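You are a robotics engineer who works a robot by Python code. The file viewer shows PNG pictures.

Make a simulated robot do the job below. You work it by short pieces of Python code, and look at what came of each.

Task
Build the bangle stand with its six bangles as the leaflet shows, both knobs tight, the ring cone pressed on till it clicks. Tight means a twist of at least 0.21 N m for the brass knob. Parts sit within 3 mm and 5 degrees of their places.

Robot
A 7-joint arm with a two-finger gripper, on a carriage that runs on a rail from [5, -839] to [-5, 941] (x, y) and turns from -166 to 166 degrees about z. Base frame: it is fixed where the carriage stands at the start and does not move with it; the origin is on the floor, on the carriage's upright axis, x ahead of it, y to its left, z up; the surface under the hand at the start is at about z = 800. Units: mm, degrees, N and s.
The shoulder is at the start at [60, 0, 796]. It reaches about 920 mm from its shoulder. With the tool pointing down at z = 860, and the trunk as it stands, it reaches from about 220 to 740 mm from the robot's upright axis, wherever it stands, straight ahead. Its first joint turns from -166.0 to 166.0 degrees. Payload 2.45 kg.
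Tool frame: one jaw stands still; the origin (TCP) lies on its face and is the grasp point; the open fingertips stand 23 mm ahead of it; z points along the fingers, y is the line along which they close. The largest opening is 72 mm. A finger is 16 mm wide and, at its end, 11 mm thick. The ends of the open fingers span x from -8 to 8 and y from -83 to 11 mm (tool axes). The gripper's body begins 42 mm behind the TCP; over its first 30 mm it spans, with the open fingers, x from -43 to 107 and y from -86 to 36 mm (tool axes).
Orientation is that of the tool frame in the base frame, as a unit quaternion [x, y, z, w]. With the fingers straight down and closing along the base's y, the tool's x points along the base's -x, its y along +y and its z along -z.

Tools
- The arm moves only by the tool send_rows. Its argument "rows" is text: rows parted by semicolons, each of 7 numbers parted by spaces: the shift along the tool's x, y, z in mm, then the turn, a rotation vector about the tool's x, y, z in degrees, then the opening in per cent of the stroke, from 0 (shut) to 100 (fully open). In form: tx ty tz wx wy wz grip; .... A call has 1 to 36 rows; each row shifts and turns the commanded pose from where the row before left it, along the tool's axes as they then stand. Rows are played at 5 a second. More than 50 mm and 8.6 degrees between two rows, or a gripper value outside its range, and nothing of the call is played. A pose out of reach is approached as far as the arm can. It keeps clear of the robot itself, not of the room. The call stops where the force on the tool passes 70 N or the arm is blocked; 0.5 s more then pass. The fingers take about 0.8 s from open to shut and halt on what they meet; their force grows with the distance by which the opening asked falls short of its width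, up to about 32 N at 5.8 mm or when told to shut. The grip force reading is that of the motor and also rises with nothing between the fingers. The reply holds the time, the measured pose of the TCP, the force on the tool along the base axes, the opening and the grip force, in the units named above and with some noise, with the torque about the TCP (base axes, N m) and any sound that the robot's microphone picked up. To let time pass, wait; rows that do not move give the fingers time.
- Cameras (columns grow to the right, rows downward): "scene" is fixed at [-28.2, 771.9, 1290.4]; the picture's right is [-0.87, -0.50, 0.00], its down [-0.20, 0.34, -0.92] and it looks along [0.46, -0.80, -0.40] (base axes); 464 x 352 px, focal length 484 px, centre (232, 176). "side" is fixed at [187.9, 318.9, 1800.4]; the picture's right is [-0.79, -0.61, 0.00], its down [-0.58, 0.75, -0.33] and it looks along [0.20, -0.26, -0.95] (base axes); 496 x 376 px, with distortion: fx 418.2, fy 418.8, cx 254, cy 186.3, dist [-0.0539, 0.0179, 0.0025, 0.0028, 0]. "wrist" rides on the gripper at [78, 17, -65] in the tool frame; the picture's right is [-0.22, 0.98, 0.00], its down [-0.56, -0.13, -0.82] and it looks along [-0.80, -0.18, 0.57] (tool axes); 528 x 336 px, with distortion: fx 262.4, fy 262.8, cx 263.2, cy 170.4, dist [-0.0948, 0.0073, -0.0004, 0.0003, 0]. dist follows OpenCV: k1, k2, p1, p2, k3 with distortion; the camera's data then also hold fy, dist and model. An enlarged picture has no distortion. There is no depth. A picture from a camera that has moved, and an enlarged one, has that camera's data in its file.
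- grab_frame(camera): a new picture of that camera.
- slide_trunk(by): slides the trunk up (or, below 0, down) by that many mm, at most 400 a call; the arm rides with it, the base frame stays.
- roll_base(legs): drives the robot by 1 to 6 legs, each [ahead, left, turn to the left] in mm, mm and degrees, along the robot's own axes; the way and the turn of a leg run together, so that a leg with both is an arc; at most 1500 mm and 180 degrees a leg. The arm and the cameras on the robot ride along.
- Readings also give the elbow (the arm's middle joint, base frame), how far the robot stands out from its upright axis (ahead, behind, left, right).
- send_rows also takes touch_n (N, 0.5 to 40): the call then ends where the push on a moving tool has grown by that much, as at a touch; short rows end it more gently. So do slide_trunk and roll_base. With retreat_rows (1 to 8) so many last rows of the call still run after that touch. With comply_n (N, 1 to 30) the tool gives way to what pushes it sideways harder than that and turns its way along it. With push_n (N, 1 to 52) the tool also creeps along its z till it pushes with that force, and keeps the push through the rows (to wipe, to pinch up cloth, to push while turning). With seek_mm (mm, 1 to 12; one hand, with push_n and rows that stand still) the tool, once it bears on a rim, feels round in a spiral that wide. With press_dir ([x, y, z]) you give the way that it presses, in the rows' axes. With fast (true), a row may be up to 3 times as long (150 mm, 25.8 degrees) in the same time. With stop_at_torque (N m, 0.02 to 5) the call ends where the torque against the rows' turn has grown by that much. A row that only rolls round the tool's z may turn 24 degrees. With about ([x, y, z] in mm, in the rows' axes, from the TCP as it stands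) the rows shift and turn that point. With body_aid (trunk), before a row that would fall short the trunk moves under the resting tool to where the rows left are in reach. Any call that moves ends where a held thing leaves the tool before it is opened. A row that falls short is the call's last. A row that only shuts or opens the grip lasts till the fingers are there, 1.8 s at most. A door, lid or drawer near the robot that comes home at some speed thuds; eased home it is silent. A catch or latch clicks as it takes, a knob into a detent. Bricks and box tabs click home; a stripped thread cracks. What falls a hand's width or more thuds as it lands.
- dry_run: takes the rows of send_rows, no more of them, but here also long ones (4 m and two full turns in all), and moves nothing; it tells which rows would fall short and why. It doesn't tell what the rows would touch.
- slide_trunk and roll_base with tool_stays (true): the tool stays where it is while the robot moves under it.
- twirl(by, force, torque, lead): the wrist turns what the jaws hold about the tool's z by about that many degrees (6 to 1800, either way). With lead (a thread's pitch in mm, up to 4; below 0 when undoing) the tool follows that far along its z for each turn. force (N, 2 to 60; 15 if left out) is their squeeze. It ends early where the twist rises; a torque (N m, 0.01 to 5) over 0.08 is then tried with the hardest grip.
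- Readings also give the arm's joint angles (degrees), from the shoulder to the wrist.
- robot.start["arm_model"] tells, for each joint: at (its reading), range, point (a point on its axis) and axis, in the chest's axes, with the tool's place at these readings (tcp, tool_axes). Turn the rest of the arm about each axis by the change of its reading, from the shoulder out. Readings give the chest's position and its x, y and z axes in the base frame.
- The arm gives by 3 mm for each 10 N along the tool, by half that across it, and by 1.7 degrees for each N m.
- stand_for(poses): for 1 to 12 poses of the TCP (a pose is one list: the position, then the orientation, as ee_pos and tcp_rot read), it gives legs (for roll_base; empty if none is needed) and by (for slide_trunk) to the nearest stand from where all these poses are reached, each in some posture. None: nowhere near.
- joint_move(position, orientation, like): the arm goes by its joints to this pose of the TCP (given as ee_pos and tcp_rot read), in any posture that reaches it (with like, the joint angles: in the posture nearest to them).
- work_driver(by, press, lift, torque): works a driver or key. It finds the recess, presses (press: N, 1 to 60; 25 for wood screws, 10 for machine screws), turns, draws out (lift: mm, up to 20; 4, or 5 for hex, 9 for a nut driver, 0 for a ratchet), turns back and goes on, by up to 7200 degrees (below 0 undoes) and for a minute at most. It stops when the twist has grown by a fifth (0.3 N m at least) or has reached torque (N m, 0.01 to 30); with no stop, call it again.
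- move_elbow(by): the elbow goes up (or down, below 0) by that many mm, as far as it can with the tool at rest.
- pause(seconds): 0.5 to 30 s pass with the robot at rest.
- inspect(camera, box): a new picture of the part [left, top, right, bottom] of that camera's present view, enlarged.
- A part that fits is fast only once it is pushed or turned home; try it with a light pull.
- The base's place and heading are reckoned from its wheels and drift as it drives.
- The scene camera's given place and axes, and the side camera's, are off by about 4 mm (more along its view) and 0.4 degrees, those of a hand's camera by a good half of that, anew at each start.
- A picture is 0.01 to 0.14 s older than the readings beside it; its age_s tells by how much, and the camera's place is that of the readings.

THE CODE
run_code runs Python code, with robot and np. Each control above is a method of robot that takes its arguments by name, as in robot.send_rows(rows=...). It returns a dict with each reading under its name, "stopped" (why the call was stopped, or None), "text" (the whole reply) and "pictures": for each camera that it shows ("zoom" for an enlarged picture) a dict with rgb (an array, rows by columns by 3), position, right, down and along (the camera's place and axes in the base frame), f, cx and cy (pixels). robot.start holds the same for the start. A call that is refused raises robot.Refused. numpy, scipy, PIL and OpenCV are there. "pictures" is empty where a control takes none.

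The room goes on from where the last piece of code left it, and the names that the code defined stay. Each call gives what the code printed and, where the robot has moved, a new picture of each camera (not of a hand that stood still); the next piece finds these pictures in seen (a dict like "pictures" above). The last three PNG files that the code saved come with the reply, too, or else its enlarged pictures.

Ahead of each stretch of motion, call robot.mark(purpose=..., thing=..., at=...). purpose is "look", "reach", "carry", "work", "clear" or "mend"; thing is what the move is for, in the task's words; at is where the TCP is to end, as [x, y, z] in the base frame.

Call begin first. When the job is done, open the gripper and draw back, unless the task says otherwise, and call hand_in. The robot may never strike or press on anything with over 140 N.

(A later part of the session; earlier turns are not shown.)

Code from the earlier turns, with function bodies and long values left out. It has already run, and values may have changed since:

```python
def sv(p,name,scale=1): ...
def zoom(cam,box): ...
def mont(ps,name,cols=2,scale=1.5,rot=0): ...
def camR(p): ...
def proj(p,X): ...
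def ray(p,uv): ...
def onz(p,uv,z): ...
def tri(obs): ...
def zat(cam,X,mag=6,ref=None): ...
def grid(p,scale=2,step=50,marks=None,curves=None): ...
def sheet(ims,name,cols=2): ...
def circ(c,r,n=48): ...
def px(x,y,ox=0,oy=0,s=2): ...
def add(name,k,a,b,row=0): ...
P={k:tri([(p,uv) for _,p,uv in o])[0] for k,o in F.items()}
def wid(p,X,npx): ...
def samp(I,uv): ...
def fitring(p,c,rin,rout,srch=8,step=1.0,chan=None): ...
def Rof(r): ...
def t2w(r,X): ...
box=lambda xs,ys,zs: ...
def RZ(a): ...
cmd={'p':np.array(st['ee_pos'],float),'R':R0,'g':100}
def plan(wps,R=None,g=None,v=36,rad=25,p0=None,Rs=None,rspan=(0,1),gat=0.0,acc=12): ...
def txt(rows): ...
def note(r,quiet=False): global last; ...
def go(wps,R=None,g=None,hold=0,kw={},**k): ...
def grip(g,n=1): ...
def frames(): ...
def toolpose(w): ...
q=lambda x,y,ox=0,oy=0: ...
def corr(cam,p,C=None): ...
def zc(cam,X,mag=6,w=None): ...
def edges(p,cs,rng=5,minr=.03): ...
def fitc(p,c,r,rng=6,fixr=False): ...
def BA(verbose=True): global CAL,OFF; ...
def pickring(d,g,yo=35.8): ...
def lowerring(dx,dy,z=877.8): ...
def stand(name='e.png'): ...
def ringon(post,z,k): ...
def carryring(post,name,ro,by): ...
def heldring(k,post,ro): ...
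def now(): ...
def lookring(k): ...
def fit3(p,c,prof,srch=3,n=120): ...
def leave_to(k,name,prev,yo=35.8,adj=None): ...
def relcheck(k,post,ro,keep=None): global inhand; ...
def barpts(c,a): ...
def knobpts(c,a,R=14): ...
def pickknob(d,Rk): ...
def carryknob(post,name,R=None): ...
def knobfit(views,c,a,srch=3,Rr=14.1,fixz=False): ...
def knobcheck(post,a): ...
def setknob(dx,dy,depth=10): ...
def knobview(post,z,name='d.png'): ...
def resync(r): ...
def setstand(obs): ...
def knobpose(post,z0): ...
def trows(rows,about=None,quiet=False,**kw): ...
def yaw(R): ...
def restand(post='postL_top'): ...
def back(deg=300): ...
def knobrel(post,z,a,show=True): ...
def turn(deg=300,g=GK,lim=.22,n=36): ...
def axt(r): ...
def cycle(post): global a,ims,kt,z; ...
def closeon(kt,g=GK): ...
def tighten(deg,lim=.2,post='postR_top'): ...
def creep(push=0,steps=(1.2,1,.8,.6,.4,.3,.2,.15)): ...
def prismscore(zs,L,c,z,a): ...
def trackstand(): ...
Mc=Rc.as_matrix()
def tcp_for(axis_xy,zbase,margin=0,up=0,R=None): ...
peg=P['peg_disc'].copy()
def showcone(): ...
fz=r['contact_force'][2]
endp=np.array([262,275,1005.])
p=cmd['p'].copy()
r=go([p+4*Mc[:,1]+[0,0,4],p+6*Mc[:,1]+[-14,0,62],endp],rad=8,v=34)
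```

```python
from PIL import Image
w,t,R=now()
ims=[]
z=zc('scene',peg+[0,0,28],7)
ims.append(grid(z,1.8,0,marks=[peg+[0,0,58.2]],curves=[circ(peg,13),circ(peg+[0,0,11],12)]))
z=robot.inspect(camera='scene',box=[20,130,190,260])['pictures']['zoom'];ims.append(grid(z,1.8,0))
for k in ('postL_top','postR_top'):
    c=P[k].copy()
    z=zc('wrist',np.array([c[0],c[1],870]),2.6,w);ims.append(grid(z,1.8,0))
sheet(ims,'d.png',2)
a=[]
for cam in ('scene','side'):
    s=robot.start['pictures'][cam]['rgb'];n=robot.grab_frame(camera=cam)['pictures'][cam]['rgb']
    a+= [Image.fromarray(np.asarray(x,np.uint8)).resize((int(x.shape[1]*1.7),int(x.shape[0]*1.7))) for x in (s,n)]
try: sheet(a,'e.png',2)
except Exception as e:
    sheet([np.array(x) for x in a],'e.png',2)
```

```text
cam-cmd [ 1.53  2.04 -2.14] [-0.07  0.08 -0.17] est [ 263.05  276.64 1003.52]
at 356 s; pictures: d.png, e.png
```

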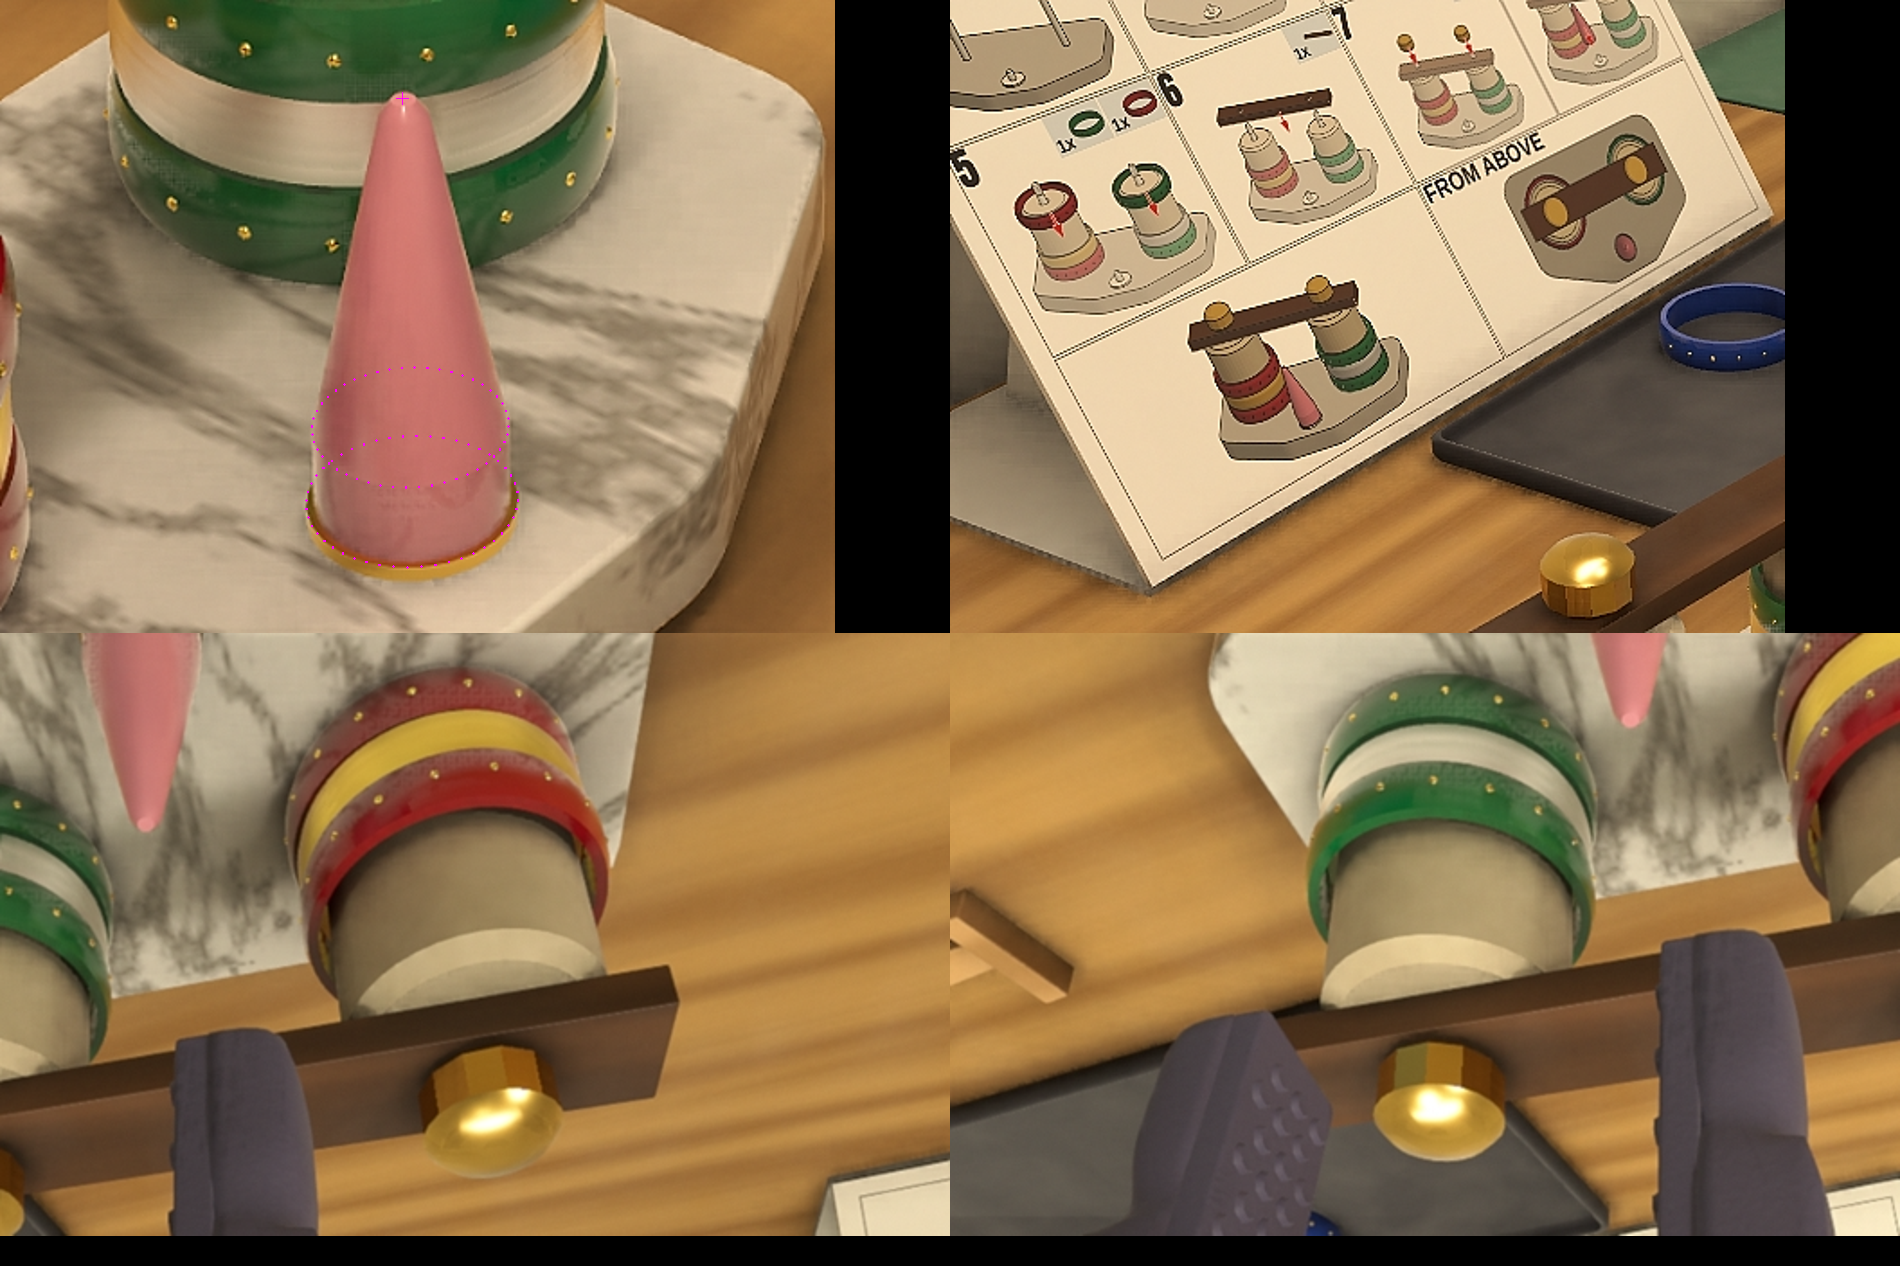

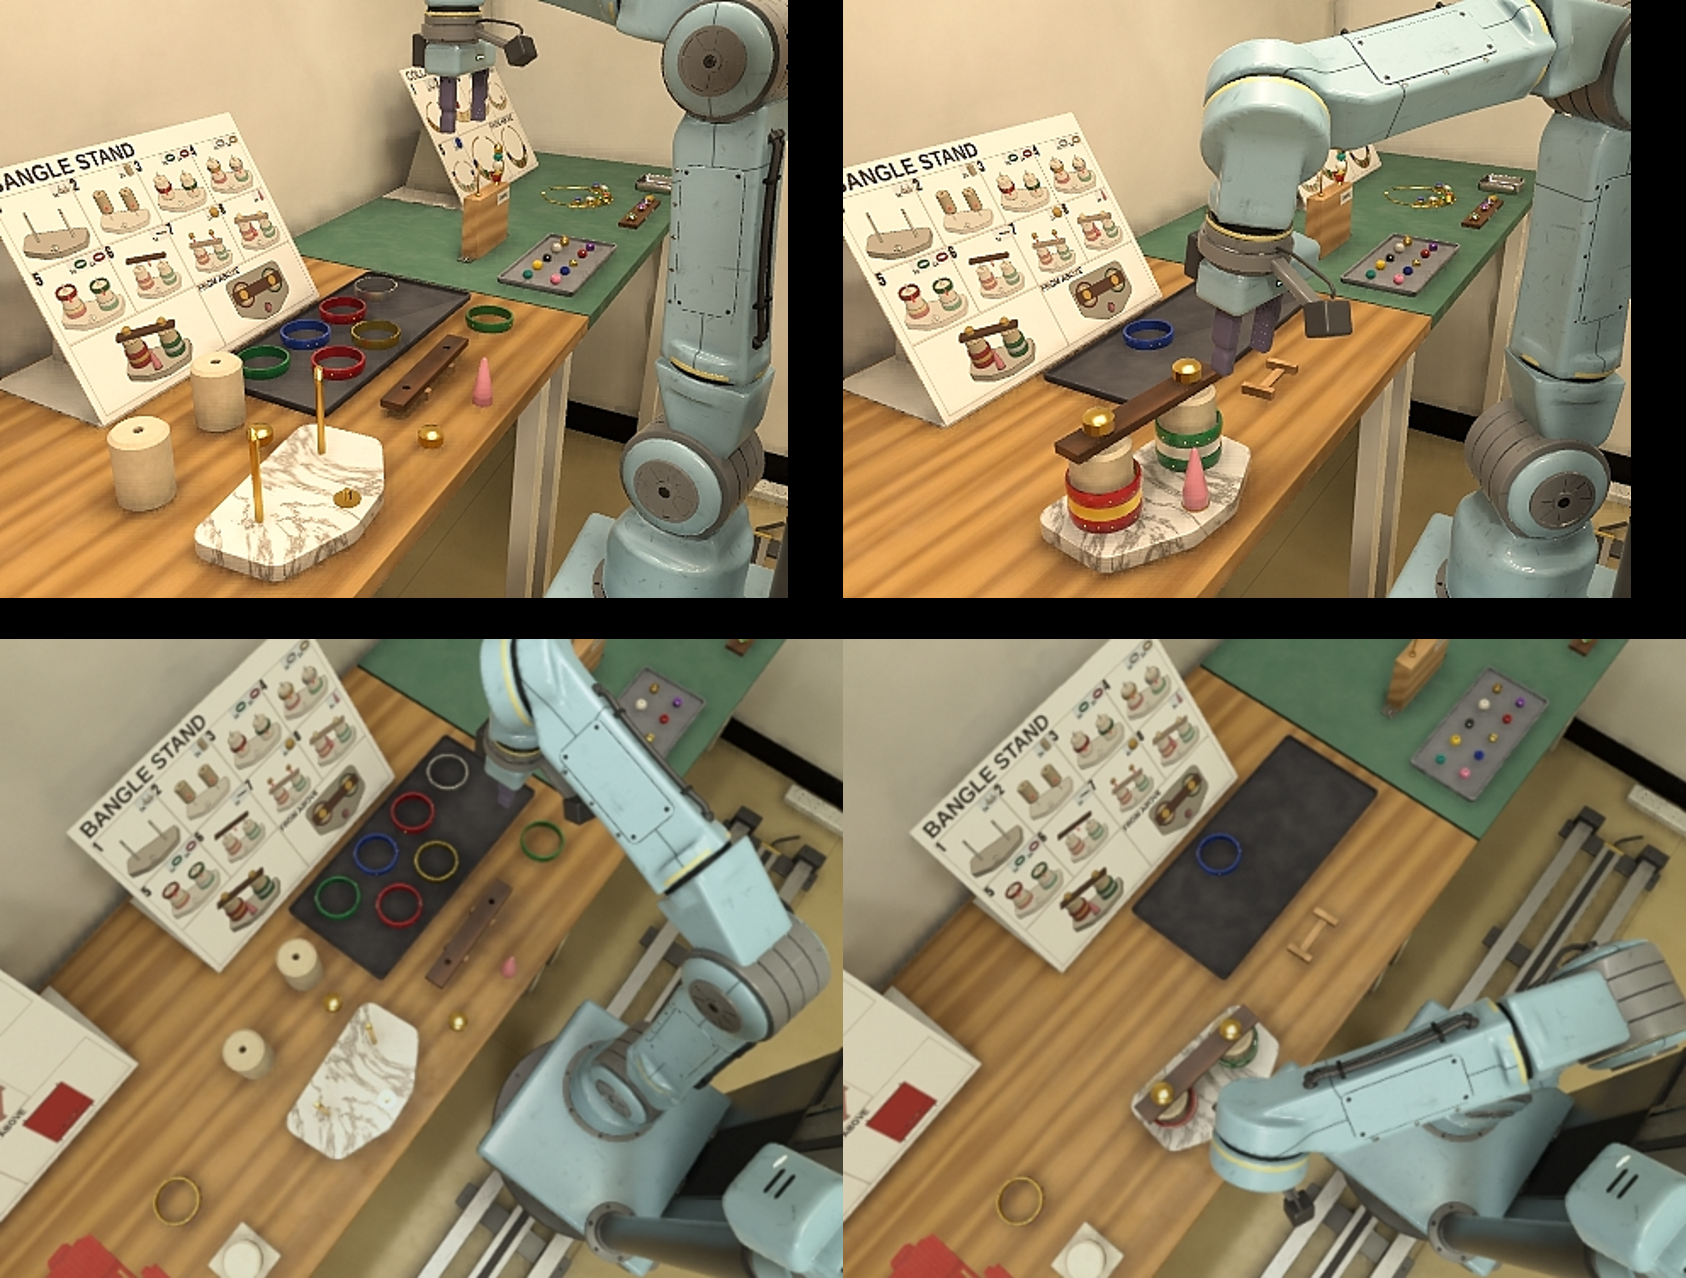

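```python
ims=[]
for cam,mag in (('scene',7),('wrist',4.2)):
    for k in ('postL_top','postR_top'):
        c=P[k].copy();C=lambda z:np.array([c[0],c[1],z])
        z=zc(cam,C(848),mag,w) if cam=='wrist' else zc(cam,C(848),mag)
        ims.append(grid(z,1.8,0,curves=[circ(C(826.5),35,96),circ(C(851),35,96)]))
sheet(ims,'d.png',2)
```

```text
at 356 s; pictures: d.png
```

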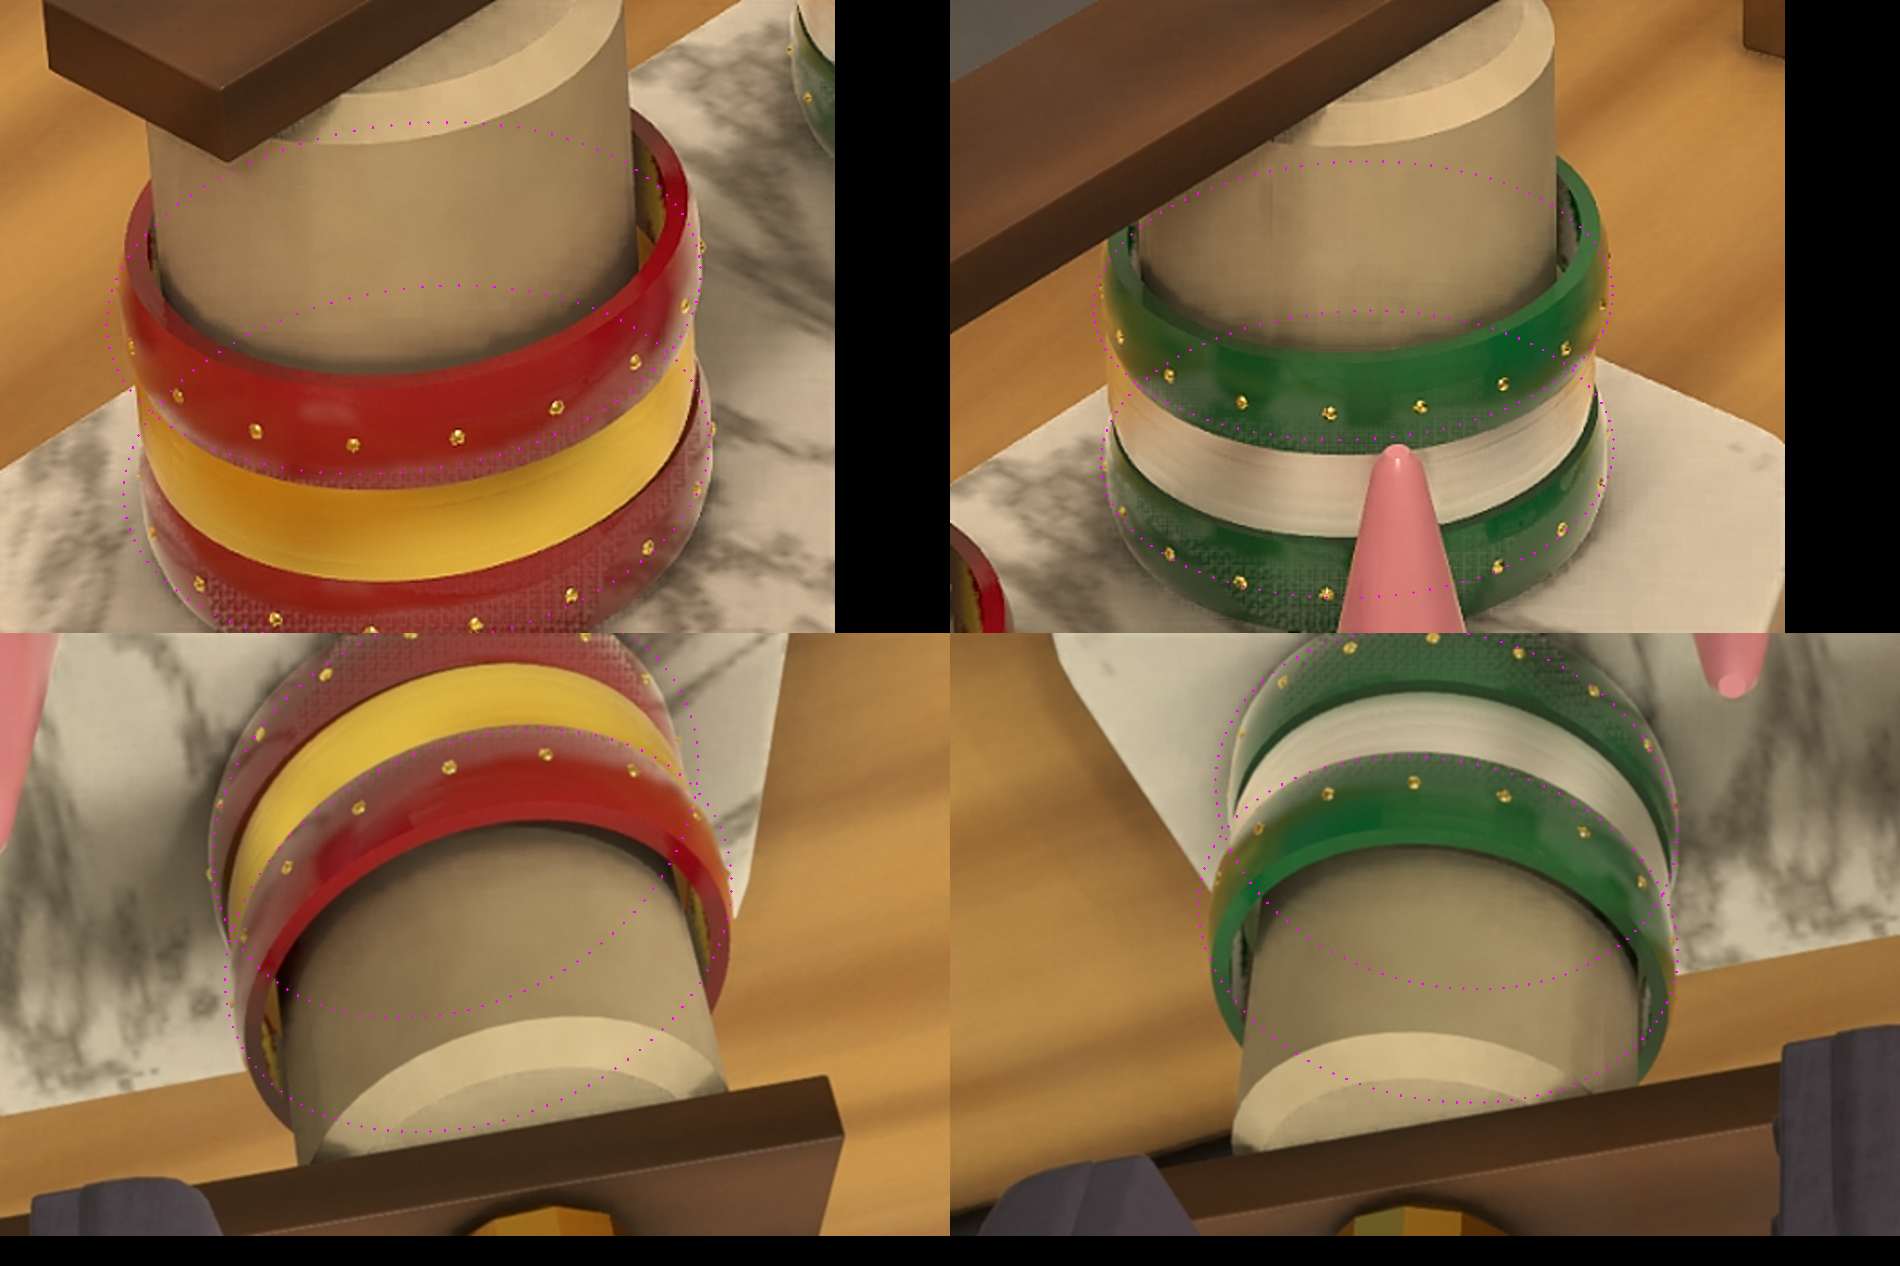

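Request:
hand_in()

```text
Handed in.
```

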